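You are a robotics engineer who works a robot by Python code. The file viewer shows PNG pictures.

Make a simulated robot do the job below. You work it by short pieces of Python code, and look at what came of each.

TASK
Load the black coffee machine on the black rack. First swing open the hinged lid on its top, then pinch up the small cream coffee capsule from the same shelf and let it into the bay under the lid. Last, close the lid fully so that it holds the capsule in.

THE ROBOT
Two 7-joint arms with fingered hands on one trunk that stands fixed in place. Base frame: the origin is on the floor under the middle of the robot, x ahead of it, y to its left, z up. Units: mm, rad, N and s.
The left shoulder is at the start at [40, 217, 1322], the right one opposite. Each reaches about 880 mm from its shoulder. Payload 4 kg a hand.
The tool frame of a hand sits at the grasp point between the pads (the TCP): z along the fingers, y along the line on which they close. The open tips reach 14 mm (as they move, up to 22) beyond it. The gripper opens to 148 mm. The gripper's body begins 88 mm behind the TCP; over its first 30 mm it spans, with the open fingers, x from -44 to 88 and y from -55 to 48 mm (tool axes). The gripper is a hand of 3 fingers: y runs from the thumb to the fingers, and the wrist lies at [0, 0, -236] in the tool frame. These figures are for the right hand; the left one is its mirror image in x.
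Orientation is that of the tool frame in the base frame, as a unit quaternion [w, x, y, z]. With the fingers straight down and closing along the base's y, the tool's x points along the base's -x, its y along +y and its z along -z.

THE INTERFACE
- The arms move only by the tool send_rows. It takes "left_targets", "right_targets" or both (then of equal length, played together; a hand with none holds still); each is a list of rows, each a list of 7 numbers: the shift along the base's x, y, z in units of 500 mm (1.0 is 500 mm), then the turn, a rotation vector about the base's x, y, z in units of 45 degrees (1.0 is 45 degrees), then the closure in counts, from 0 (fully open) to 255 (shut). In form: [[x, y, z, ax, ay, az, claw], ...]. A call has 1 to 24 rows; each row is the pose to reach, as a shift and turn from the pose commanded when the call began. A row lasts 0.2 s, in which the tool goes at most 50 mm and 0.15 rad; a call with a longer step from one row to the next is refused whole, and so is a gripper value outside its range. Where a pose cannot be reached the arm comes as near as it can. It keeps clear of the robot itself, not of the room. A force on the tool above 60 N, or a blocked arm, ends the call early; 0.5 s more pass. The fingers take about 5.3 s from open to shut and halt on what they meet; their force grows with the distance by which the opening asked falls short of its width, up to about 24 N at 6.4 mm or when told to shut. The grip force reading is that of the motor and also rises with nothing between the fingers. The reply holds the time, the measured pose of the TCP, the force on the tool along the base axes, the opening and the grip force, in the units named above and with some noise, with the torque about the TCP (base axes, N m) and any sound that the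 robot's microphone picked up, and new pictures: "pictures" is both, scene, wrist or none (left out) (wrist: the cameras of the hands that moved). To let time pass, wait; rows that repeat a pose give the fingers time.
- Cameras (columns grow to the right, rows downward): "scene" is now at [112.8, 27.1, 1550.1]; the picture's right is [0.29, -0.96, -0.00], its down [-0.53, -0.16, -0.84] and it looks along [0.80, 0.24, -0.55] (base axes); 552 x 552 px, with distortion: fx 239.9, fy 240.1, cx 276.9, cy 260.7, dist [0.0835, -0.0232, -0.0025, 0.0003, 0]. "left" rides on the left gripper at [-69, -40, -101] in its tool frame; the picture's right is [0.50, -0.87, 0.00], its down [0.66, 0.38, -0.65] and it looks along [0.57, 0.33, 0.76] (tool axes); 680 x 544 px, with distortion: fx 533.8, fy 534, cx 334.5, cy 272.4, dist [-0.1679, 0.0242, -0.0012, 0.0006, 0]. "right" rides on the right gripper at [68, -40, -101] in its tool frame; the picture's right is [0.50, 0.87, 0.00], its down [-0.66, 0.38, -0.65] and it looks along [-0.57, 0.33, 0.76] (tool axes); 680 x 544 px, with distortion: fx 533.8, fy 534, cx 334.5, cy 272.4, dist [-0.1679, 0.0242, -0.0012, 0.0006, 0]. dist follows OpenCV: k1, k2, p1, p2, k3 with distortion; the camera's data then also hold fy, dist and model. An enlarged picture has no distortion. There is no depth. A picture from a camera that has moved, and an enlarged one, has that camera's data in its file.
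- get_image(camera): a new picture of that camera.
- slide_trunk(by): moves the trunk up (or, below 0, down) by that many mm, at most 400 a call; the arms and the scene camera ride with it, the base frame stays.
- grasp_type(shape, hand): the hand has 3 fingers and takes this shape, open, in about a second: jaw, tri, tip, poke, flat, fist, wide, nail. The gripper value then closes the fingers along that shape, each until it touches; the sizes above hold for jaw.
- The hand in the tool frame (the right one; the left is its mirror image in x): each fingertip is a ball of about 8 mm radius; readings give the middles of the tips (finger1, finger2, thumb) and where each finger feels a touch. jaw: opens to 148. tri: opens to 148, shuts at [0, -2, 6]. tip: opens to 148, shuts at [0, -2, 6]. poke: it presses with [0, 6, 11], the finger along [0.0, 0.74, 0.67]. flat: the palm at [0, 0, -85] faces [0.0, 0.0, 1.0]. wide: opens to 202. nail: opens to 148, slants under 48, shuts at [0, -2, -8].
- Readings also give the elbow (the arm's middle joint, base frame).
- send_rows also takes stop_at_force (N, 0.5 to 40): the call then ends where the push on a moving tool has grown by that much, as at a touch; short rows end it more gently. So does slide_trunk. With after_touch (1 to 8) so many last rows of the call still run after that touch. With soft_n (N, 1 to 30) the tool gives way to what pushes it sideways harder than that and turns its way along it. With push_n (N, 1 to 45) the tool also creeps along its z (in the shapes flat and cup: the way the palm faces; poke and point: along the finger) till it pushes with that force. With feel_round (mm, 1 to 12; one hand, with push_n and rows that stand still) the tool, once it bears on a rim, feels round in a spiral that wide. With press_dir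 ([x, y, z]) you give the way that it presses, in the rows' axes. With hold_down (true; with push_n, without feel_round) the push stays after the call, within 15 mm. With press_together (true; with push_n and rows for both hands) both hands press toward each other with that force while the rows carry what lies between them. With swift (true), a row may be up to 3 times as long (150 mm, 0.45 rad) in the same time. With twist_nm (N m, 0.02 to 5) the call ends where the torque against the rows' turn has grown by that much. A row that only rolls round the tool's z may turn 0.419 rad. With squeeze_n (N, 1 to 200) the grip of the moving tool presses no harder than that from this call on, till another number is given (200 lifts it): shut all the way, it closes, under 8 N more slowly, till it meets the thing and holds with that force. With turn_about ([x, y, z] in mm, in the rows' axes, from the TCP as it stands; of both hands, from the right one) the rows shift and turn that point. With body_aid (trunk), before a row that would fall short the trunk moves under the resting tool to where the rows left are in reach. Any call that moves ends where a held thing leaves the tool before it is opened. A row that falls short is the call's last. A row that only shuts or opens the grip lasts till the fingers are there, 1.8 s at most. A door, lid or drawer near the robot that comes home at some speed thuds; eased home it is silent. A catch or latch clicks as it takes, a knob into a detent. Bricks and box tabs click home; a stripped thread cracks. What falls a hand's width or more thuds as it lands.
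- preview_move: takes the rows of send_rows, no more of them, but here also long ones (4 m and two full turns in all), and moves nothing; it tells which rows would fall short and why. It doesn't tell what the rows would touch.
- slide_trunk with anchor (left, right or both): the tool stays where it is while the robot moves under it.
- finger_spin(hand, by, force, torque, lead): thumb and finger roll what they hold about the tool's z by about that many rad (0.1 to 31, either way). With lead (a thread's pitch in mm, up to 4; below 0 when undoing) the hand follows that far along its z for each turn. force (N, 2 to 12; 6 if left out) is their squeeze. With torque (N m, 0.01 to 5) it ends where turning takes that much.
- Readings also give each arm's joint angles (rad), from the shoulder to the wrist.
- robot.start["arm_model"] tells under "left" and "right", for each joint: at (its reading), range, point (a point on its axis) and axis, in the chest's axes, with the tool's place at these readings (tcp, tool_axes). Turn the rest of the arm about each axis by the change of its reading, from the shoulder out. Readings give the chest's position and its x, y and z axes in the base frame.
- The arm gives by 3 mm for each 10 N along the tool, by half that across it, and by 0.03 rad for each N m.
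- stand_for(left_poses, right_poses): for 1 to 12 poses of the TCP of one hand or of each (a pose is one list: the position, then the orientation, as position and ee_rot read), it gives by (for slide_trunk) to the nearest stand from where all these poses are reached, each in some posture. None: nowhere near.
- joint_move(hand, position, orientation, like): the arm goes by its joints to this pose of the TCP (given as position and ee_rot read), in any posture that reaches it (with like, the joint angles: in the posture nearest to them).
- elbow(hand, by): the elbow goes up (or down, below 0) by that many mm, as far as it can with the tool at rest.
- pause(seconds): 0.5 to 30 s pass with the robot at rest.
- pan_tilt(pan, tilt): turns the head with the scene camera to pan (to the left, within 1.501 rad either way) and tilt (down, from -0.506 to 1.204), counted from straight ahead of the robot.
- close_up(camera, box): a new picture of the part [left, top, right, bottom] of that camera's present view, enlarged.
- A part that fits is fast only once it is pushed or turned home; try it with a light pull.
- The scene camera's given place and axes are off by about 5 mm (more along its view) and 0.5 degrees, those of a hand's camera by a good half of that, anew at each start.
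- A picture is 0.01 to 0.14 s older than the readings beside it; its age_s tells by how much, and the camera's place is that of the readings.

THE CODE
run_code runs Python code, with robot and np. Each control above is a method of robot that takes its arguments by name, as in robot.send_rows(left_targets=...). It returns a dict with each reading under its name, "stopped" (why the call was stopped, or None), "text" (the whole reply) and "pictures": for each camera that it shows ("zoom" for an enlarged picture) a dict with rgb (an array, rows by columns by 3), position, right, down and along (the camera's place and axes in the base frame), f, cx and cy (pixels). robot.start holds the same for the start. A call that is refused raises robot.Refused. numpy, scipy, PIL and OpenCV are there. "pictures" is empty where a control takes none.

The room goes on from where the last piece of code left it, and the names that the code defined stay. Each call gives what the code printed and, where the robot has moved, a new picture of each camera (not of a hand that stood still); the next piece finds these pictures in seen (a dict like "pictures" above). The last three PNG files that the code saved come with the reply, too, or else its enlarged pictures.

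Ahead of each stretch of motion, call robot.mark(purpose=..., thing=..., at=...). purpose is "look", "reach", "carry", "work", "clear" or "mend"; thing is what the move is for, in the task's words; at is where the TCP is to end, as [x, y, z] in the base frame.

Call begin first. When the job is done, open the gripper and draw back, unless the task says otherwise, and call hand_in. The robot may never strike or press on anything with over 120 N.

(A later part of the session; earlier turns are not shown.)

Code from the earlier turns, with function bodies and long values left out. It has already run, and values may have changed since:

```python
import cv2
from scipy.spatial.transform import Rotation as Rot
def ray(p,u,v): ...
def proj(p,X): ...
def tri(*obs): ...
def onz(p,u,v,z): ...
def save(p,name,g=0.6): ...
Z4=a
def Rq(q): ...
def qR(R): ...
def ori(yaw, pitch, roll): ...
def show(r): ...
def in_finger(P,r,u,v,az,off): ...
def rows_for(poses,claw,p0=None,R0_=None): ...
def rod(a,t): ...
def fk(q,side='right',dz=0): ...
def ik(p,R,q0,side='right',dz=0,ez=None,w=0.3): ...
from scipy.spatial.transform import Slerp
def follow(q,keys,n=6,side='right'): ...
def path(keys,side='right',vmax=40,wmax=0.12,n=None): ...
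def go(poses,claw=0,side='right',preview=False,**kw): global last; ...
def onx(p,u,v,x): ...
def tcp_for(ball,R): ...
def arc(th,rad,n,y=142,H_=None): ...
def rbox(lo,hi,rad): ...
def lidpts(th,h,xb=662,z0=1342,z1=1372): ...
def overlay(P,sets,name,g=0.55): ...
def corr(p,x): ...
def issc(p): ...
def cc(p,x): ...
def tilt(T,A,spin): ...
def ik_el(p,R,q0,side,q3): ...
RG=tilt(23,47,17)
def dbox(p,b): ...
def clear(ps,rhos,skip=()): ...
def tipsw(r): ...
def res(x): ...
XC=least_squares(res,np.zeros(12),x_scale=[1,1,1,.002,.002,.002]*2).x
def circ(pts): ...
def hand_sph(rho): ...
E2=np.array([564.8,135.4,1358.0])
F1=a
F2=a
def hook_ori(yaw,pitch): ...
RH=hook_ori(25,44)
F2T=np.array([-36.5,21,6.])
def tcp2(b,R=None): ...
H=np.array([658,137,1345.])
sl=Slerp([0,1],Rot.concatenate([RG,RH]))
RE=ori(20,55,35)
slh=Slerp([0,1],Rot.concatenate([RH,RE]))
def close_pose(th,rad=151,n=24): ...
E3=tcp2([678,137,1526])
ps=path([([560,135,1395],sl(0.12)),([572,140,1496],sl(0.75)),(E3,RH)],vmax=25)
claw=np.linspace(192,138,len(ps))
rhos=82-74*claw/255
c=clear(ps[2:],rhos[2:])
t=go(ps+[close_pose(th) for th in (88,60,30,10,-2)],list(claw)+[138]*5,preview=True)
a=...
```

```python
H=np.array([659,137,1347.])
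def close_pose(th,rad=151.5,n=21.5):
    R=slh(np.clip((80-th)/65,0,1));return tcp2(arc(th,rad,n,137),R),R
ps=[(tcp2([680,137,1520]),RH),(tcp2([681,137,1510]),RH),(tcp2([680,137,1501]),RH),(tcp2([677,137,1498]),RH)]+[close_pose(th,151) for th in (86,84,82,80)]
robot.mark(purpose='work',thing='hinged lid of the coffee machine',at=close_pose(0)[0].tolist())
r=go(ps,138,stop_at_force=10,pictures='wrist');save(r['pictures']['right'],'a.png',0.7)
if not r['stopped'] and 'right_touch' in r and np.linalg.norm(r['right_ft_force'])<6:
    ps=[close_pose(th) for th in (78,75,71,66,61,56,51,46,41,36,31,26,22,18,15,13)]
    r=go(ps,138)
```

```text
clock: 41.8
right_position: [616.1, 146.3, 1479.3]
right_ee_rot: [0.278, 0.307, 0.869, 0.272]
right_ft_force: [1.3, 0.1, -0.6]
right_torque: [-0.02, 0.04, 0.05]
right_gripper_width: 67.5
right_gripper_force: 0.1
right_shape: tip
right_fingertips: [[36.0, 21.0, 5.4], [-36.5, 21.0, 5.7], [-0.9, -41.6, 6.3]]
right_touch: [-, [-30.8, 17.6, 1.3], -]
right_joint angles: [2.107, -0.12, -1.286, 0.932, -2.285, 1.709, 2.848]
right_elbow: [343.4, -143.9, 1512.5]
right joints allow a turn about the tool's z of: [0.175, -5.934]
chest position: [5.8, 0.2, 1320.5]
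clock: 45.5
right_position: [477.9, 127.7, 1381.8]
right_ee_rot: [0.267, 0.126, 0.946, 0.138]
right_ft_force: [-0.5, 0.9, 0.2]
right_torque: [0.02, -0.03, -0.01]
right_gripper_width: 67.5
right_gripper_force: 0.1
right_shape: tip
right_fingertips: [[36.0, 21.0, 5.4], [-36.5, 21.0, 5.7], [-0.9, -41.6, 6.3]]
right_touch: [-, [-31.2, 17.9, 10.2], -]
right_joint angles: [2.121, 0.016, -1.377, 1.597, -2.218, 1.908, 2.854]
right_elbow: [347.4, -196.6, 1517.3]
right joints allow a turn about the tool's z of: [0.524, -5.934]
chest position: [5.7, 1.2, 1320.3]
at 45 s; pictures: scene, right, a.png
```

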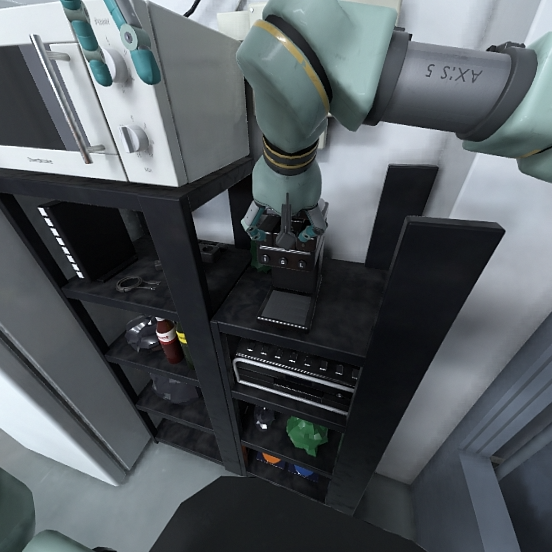

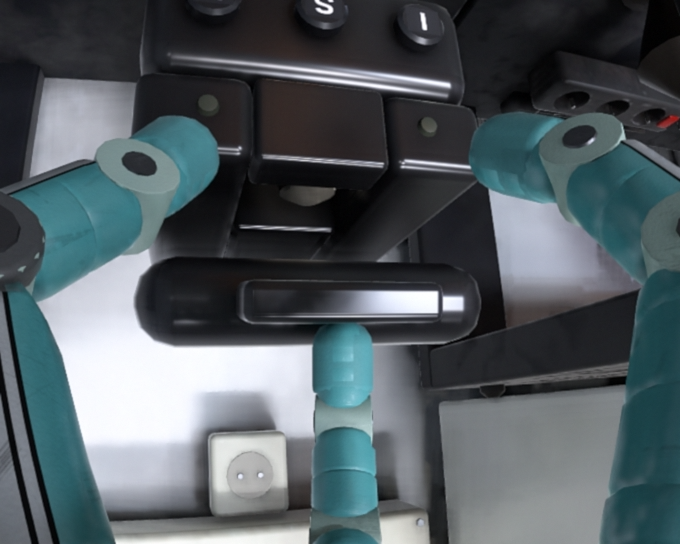

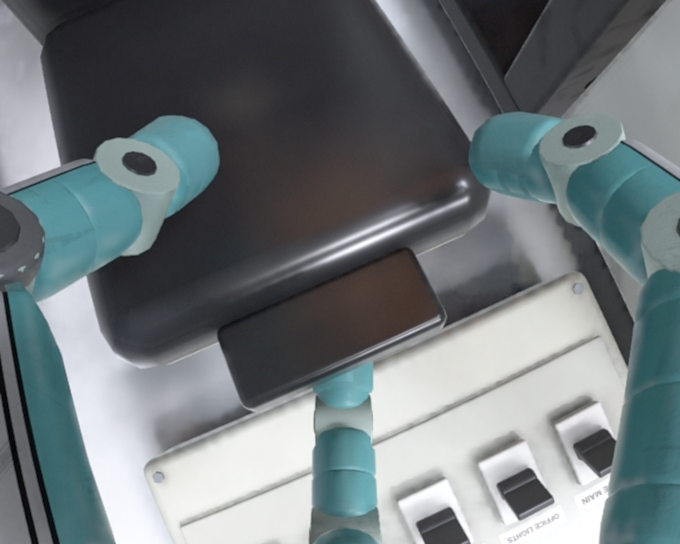

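```python
ps=[close_pose(th) for th in (11.5,10,8.5,7,5.5,4.2,3.2,2.4,1.7,1.1,0.5,0,-0.5,-1,-1.5,-2,-2.5)]
robot.mark(purpose='work',thing='hinged lid of the coffee machine',at=close_pose(0)[0].tolist())
r=go(ps,138,stop_at_force=8);print(tipsw(r))
R9=robot.get_image(camera='right')['pictures']['right'];overlay(cc(R9,XC),[s-[1,4,0] for s in lidpts(0,H)],'b.png')
```

```text
(resynced)
clock: 49.5
right_position: [466.7, 127.1, 1346.8]
right_ee_rot: [0.272, 0.125, 0.944, 0.141]
right_ft_force: [-1.2, -0.8, 7.6]
right_torque: [0.09, -0.33, -0.02]
right_gripper_width: 68.9
right_gripper_force: 0.1
right_shape: tip
right_fingertips: [[36.0, 21.0, 5.4], [-39.4, 21.7, 6.2], [-0.9, -41.6, 6.3]]
right_touch: [-, [-41.4, 19.0, 15.1], -]
right_joint angles: [2.061, 0.023, -1.398, 1.716, -2.279, 1.89, 2.964]
right_elbow: [360.8, -191.3, 1499.3]
right joints allow a turn about the tool's z of: [0.349, -6.109]
chest position: [3.7, 0.6, 1320.1]
[[ 443.453  158.93  1332.22 ]
 [ 505.898  136.175 1367.844]
 [ 464.271   89.419 1328.218]]
at 49 s; pictures: scene, right, b.png
```

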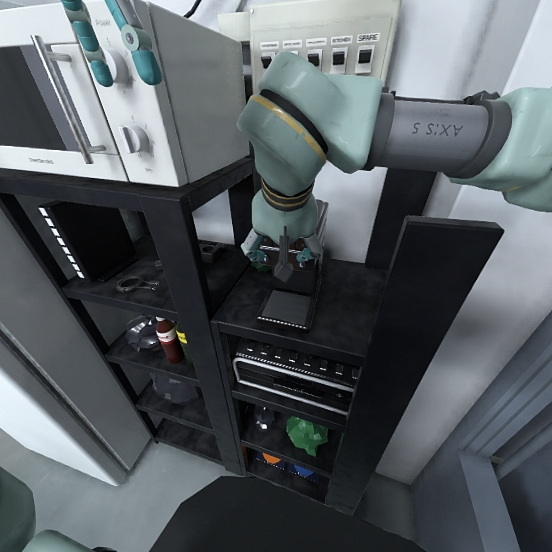

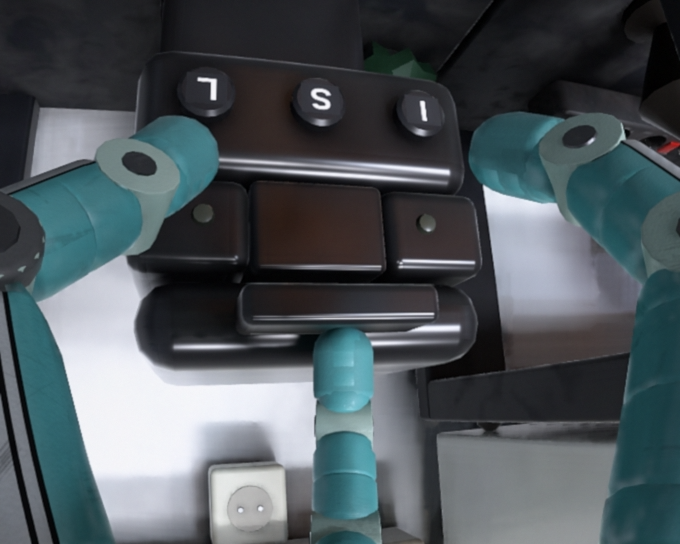

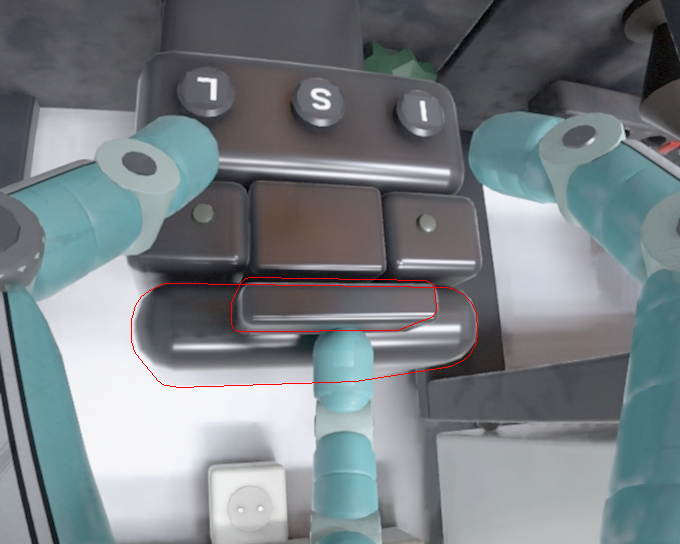

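```python
RF=ori(20,62,20);E4=np.array([370,-5,1460.])
ps=path([([455,120,1378],RE),(E4,RF)],vmax=16)
claw=np.concatenate([[138,138],np.linspace(128,0,len(ps)-2)])
c=clear(ps[3:],(82-74*claw/255)[3:]);print(len(ps),c)
t=go(ps,claw,preview=True)
if t.startswith('every') and min(v[0] for v in c.values())>10:
    robot.mark(purpose='clear',thing='hinged lid of the coffee machine',at=E4.tolist())
    r=go(ps,claw)
    a=robot.close_up(camera='scene',box=[250,190,335,275])['pictures']['zoom']
    save({'rgb':np.concatenate([Z4['rgb'],a['rgb']],1)},'a.png')
    g0,g1=[cv2.cvtColor(p['rgb'],cv2.COLOR_RGB2GRAY) for p in (Z4,a)]
    for n,(x0,y0,x1,y1) in {'lid+tab':(50,175,420,275),'buttons':(55,400,400,520)}.items():
        m=cv2.matchTemplate(g1,g0[y0:y1,x0:x1],cv2.TM_CCOEFF_NORMED);_,v,_,l=cv2.minMaxLoc(m);print(n,l[0]-x0,l[1]-y0,round(v,3))
```

```text
15 {'head': (np.float64(64.3), 'th', 0), 'tray': (np.float64(251.3), 'th', 0), 'lpost': (np.float64(170.5), 'f1d', 0), 'rail+mw': (np.float64(170.5), 'f1d', 0), 'rpost': (np.float64(83.4), 'th', 7), 'shelf': (np.float64(281.2), 'th', 0), 'lid': (np.float64(145.7), 'f2d', 0), 'tab': (np.float64(154.8), 'f2d', 0), 'lefthand': (np.float64(78.3), 'wrist', 0)}
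every row is in reach
right fingertips at the last pose, as now bent (base frame): [[341.0, 18.0, 1438.0], [409.0, 17.0, 1471.0], [376.0, -45.0, 1444.0]]
(resynced)
clock: 53.6
right_position: [372.2, -6.1, 1455.6]
right_ee_rot: [0.221, 0.0, 0.972, 0.079]
right_ft_force: [0.2, -0.1, 0.4]
right_torque: [0.02, 0.01, 0.02]
right_gripper_width: 148.0
right_gripper_force: 0.0
right_shape: tip
right_fingertips: [[70.7, 41.0, 6.4], [-70.1, 41.4, 5.4], [-0.5, -82.0, 6.2]]
right_joint angles: [2.337, 0.321, -1.26, 1.822, -1.906, 2.129, 2.48]
right_elbow: [290.6, -303.9, 1578.9]
right joints allow a turn about the tool's z of: [0.873, -5.411]
chest position: [5.5, 0.4, 1321.1]
lid+tab -4 -1 0.985
buttons -2 0 0.972
at 54 s; pictures: scene, right, a.png
```

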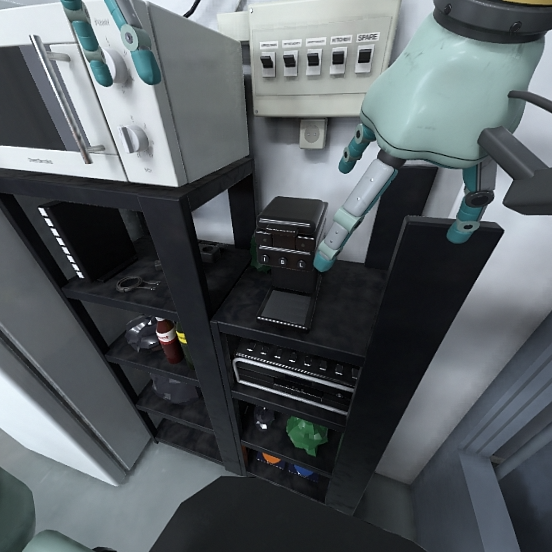

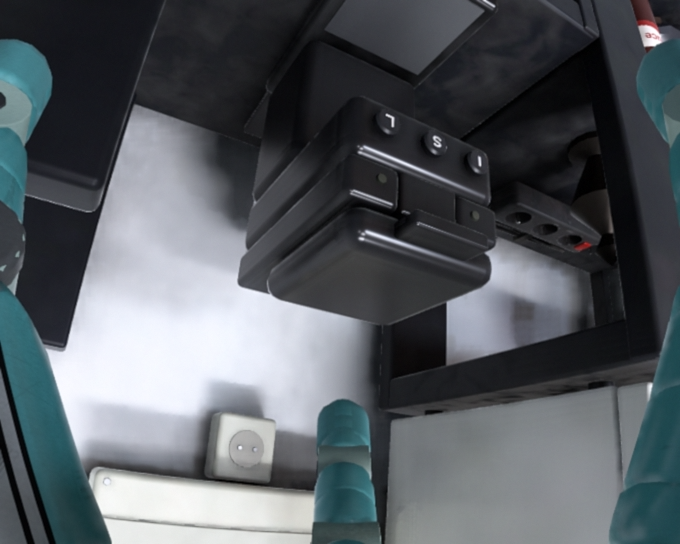

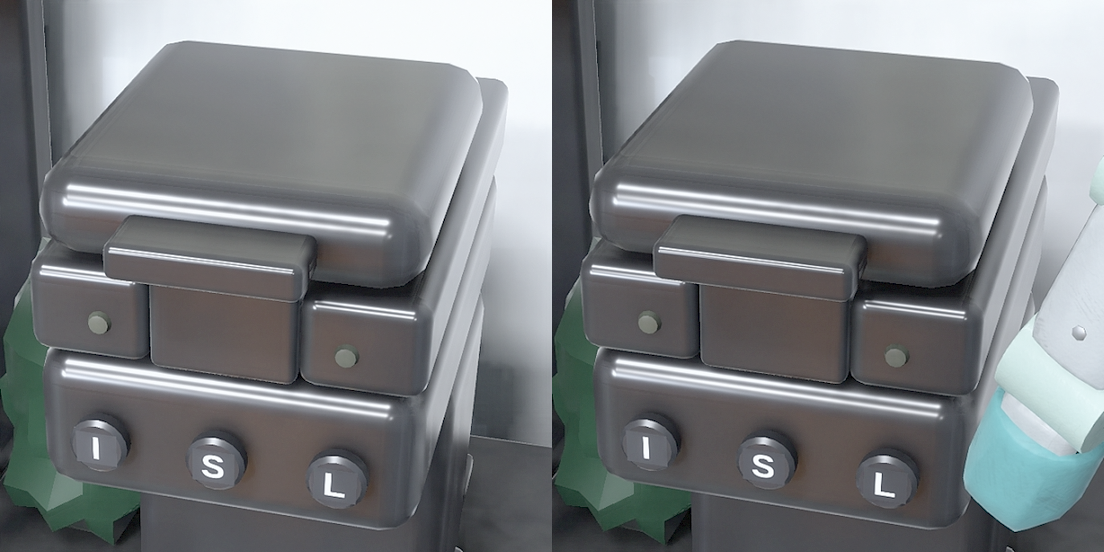

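Request:
hand_in()

```text
Handed in.
```

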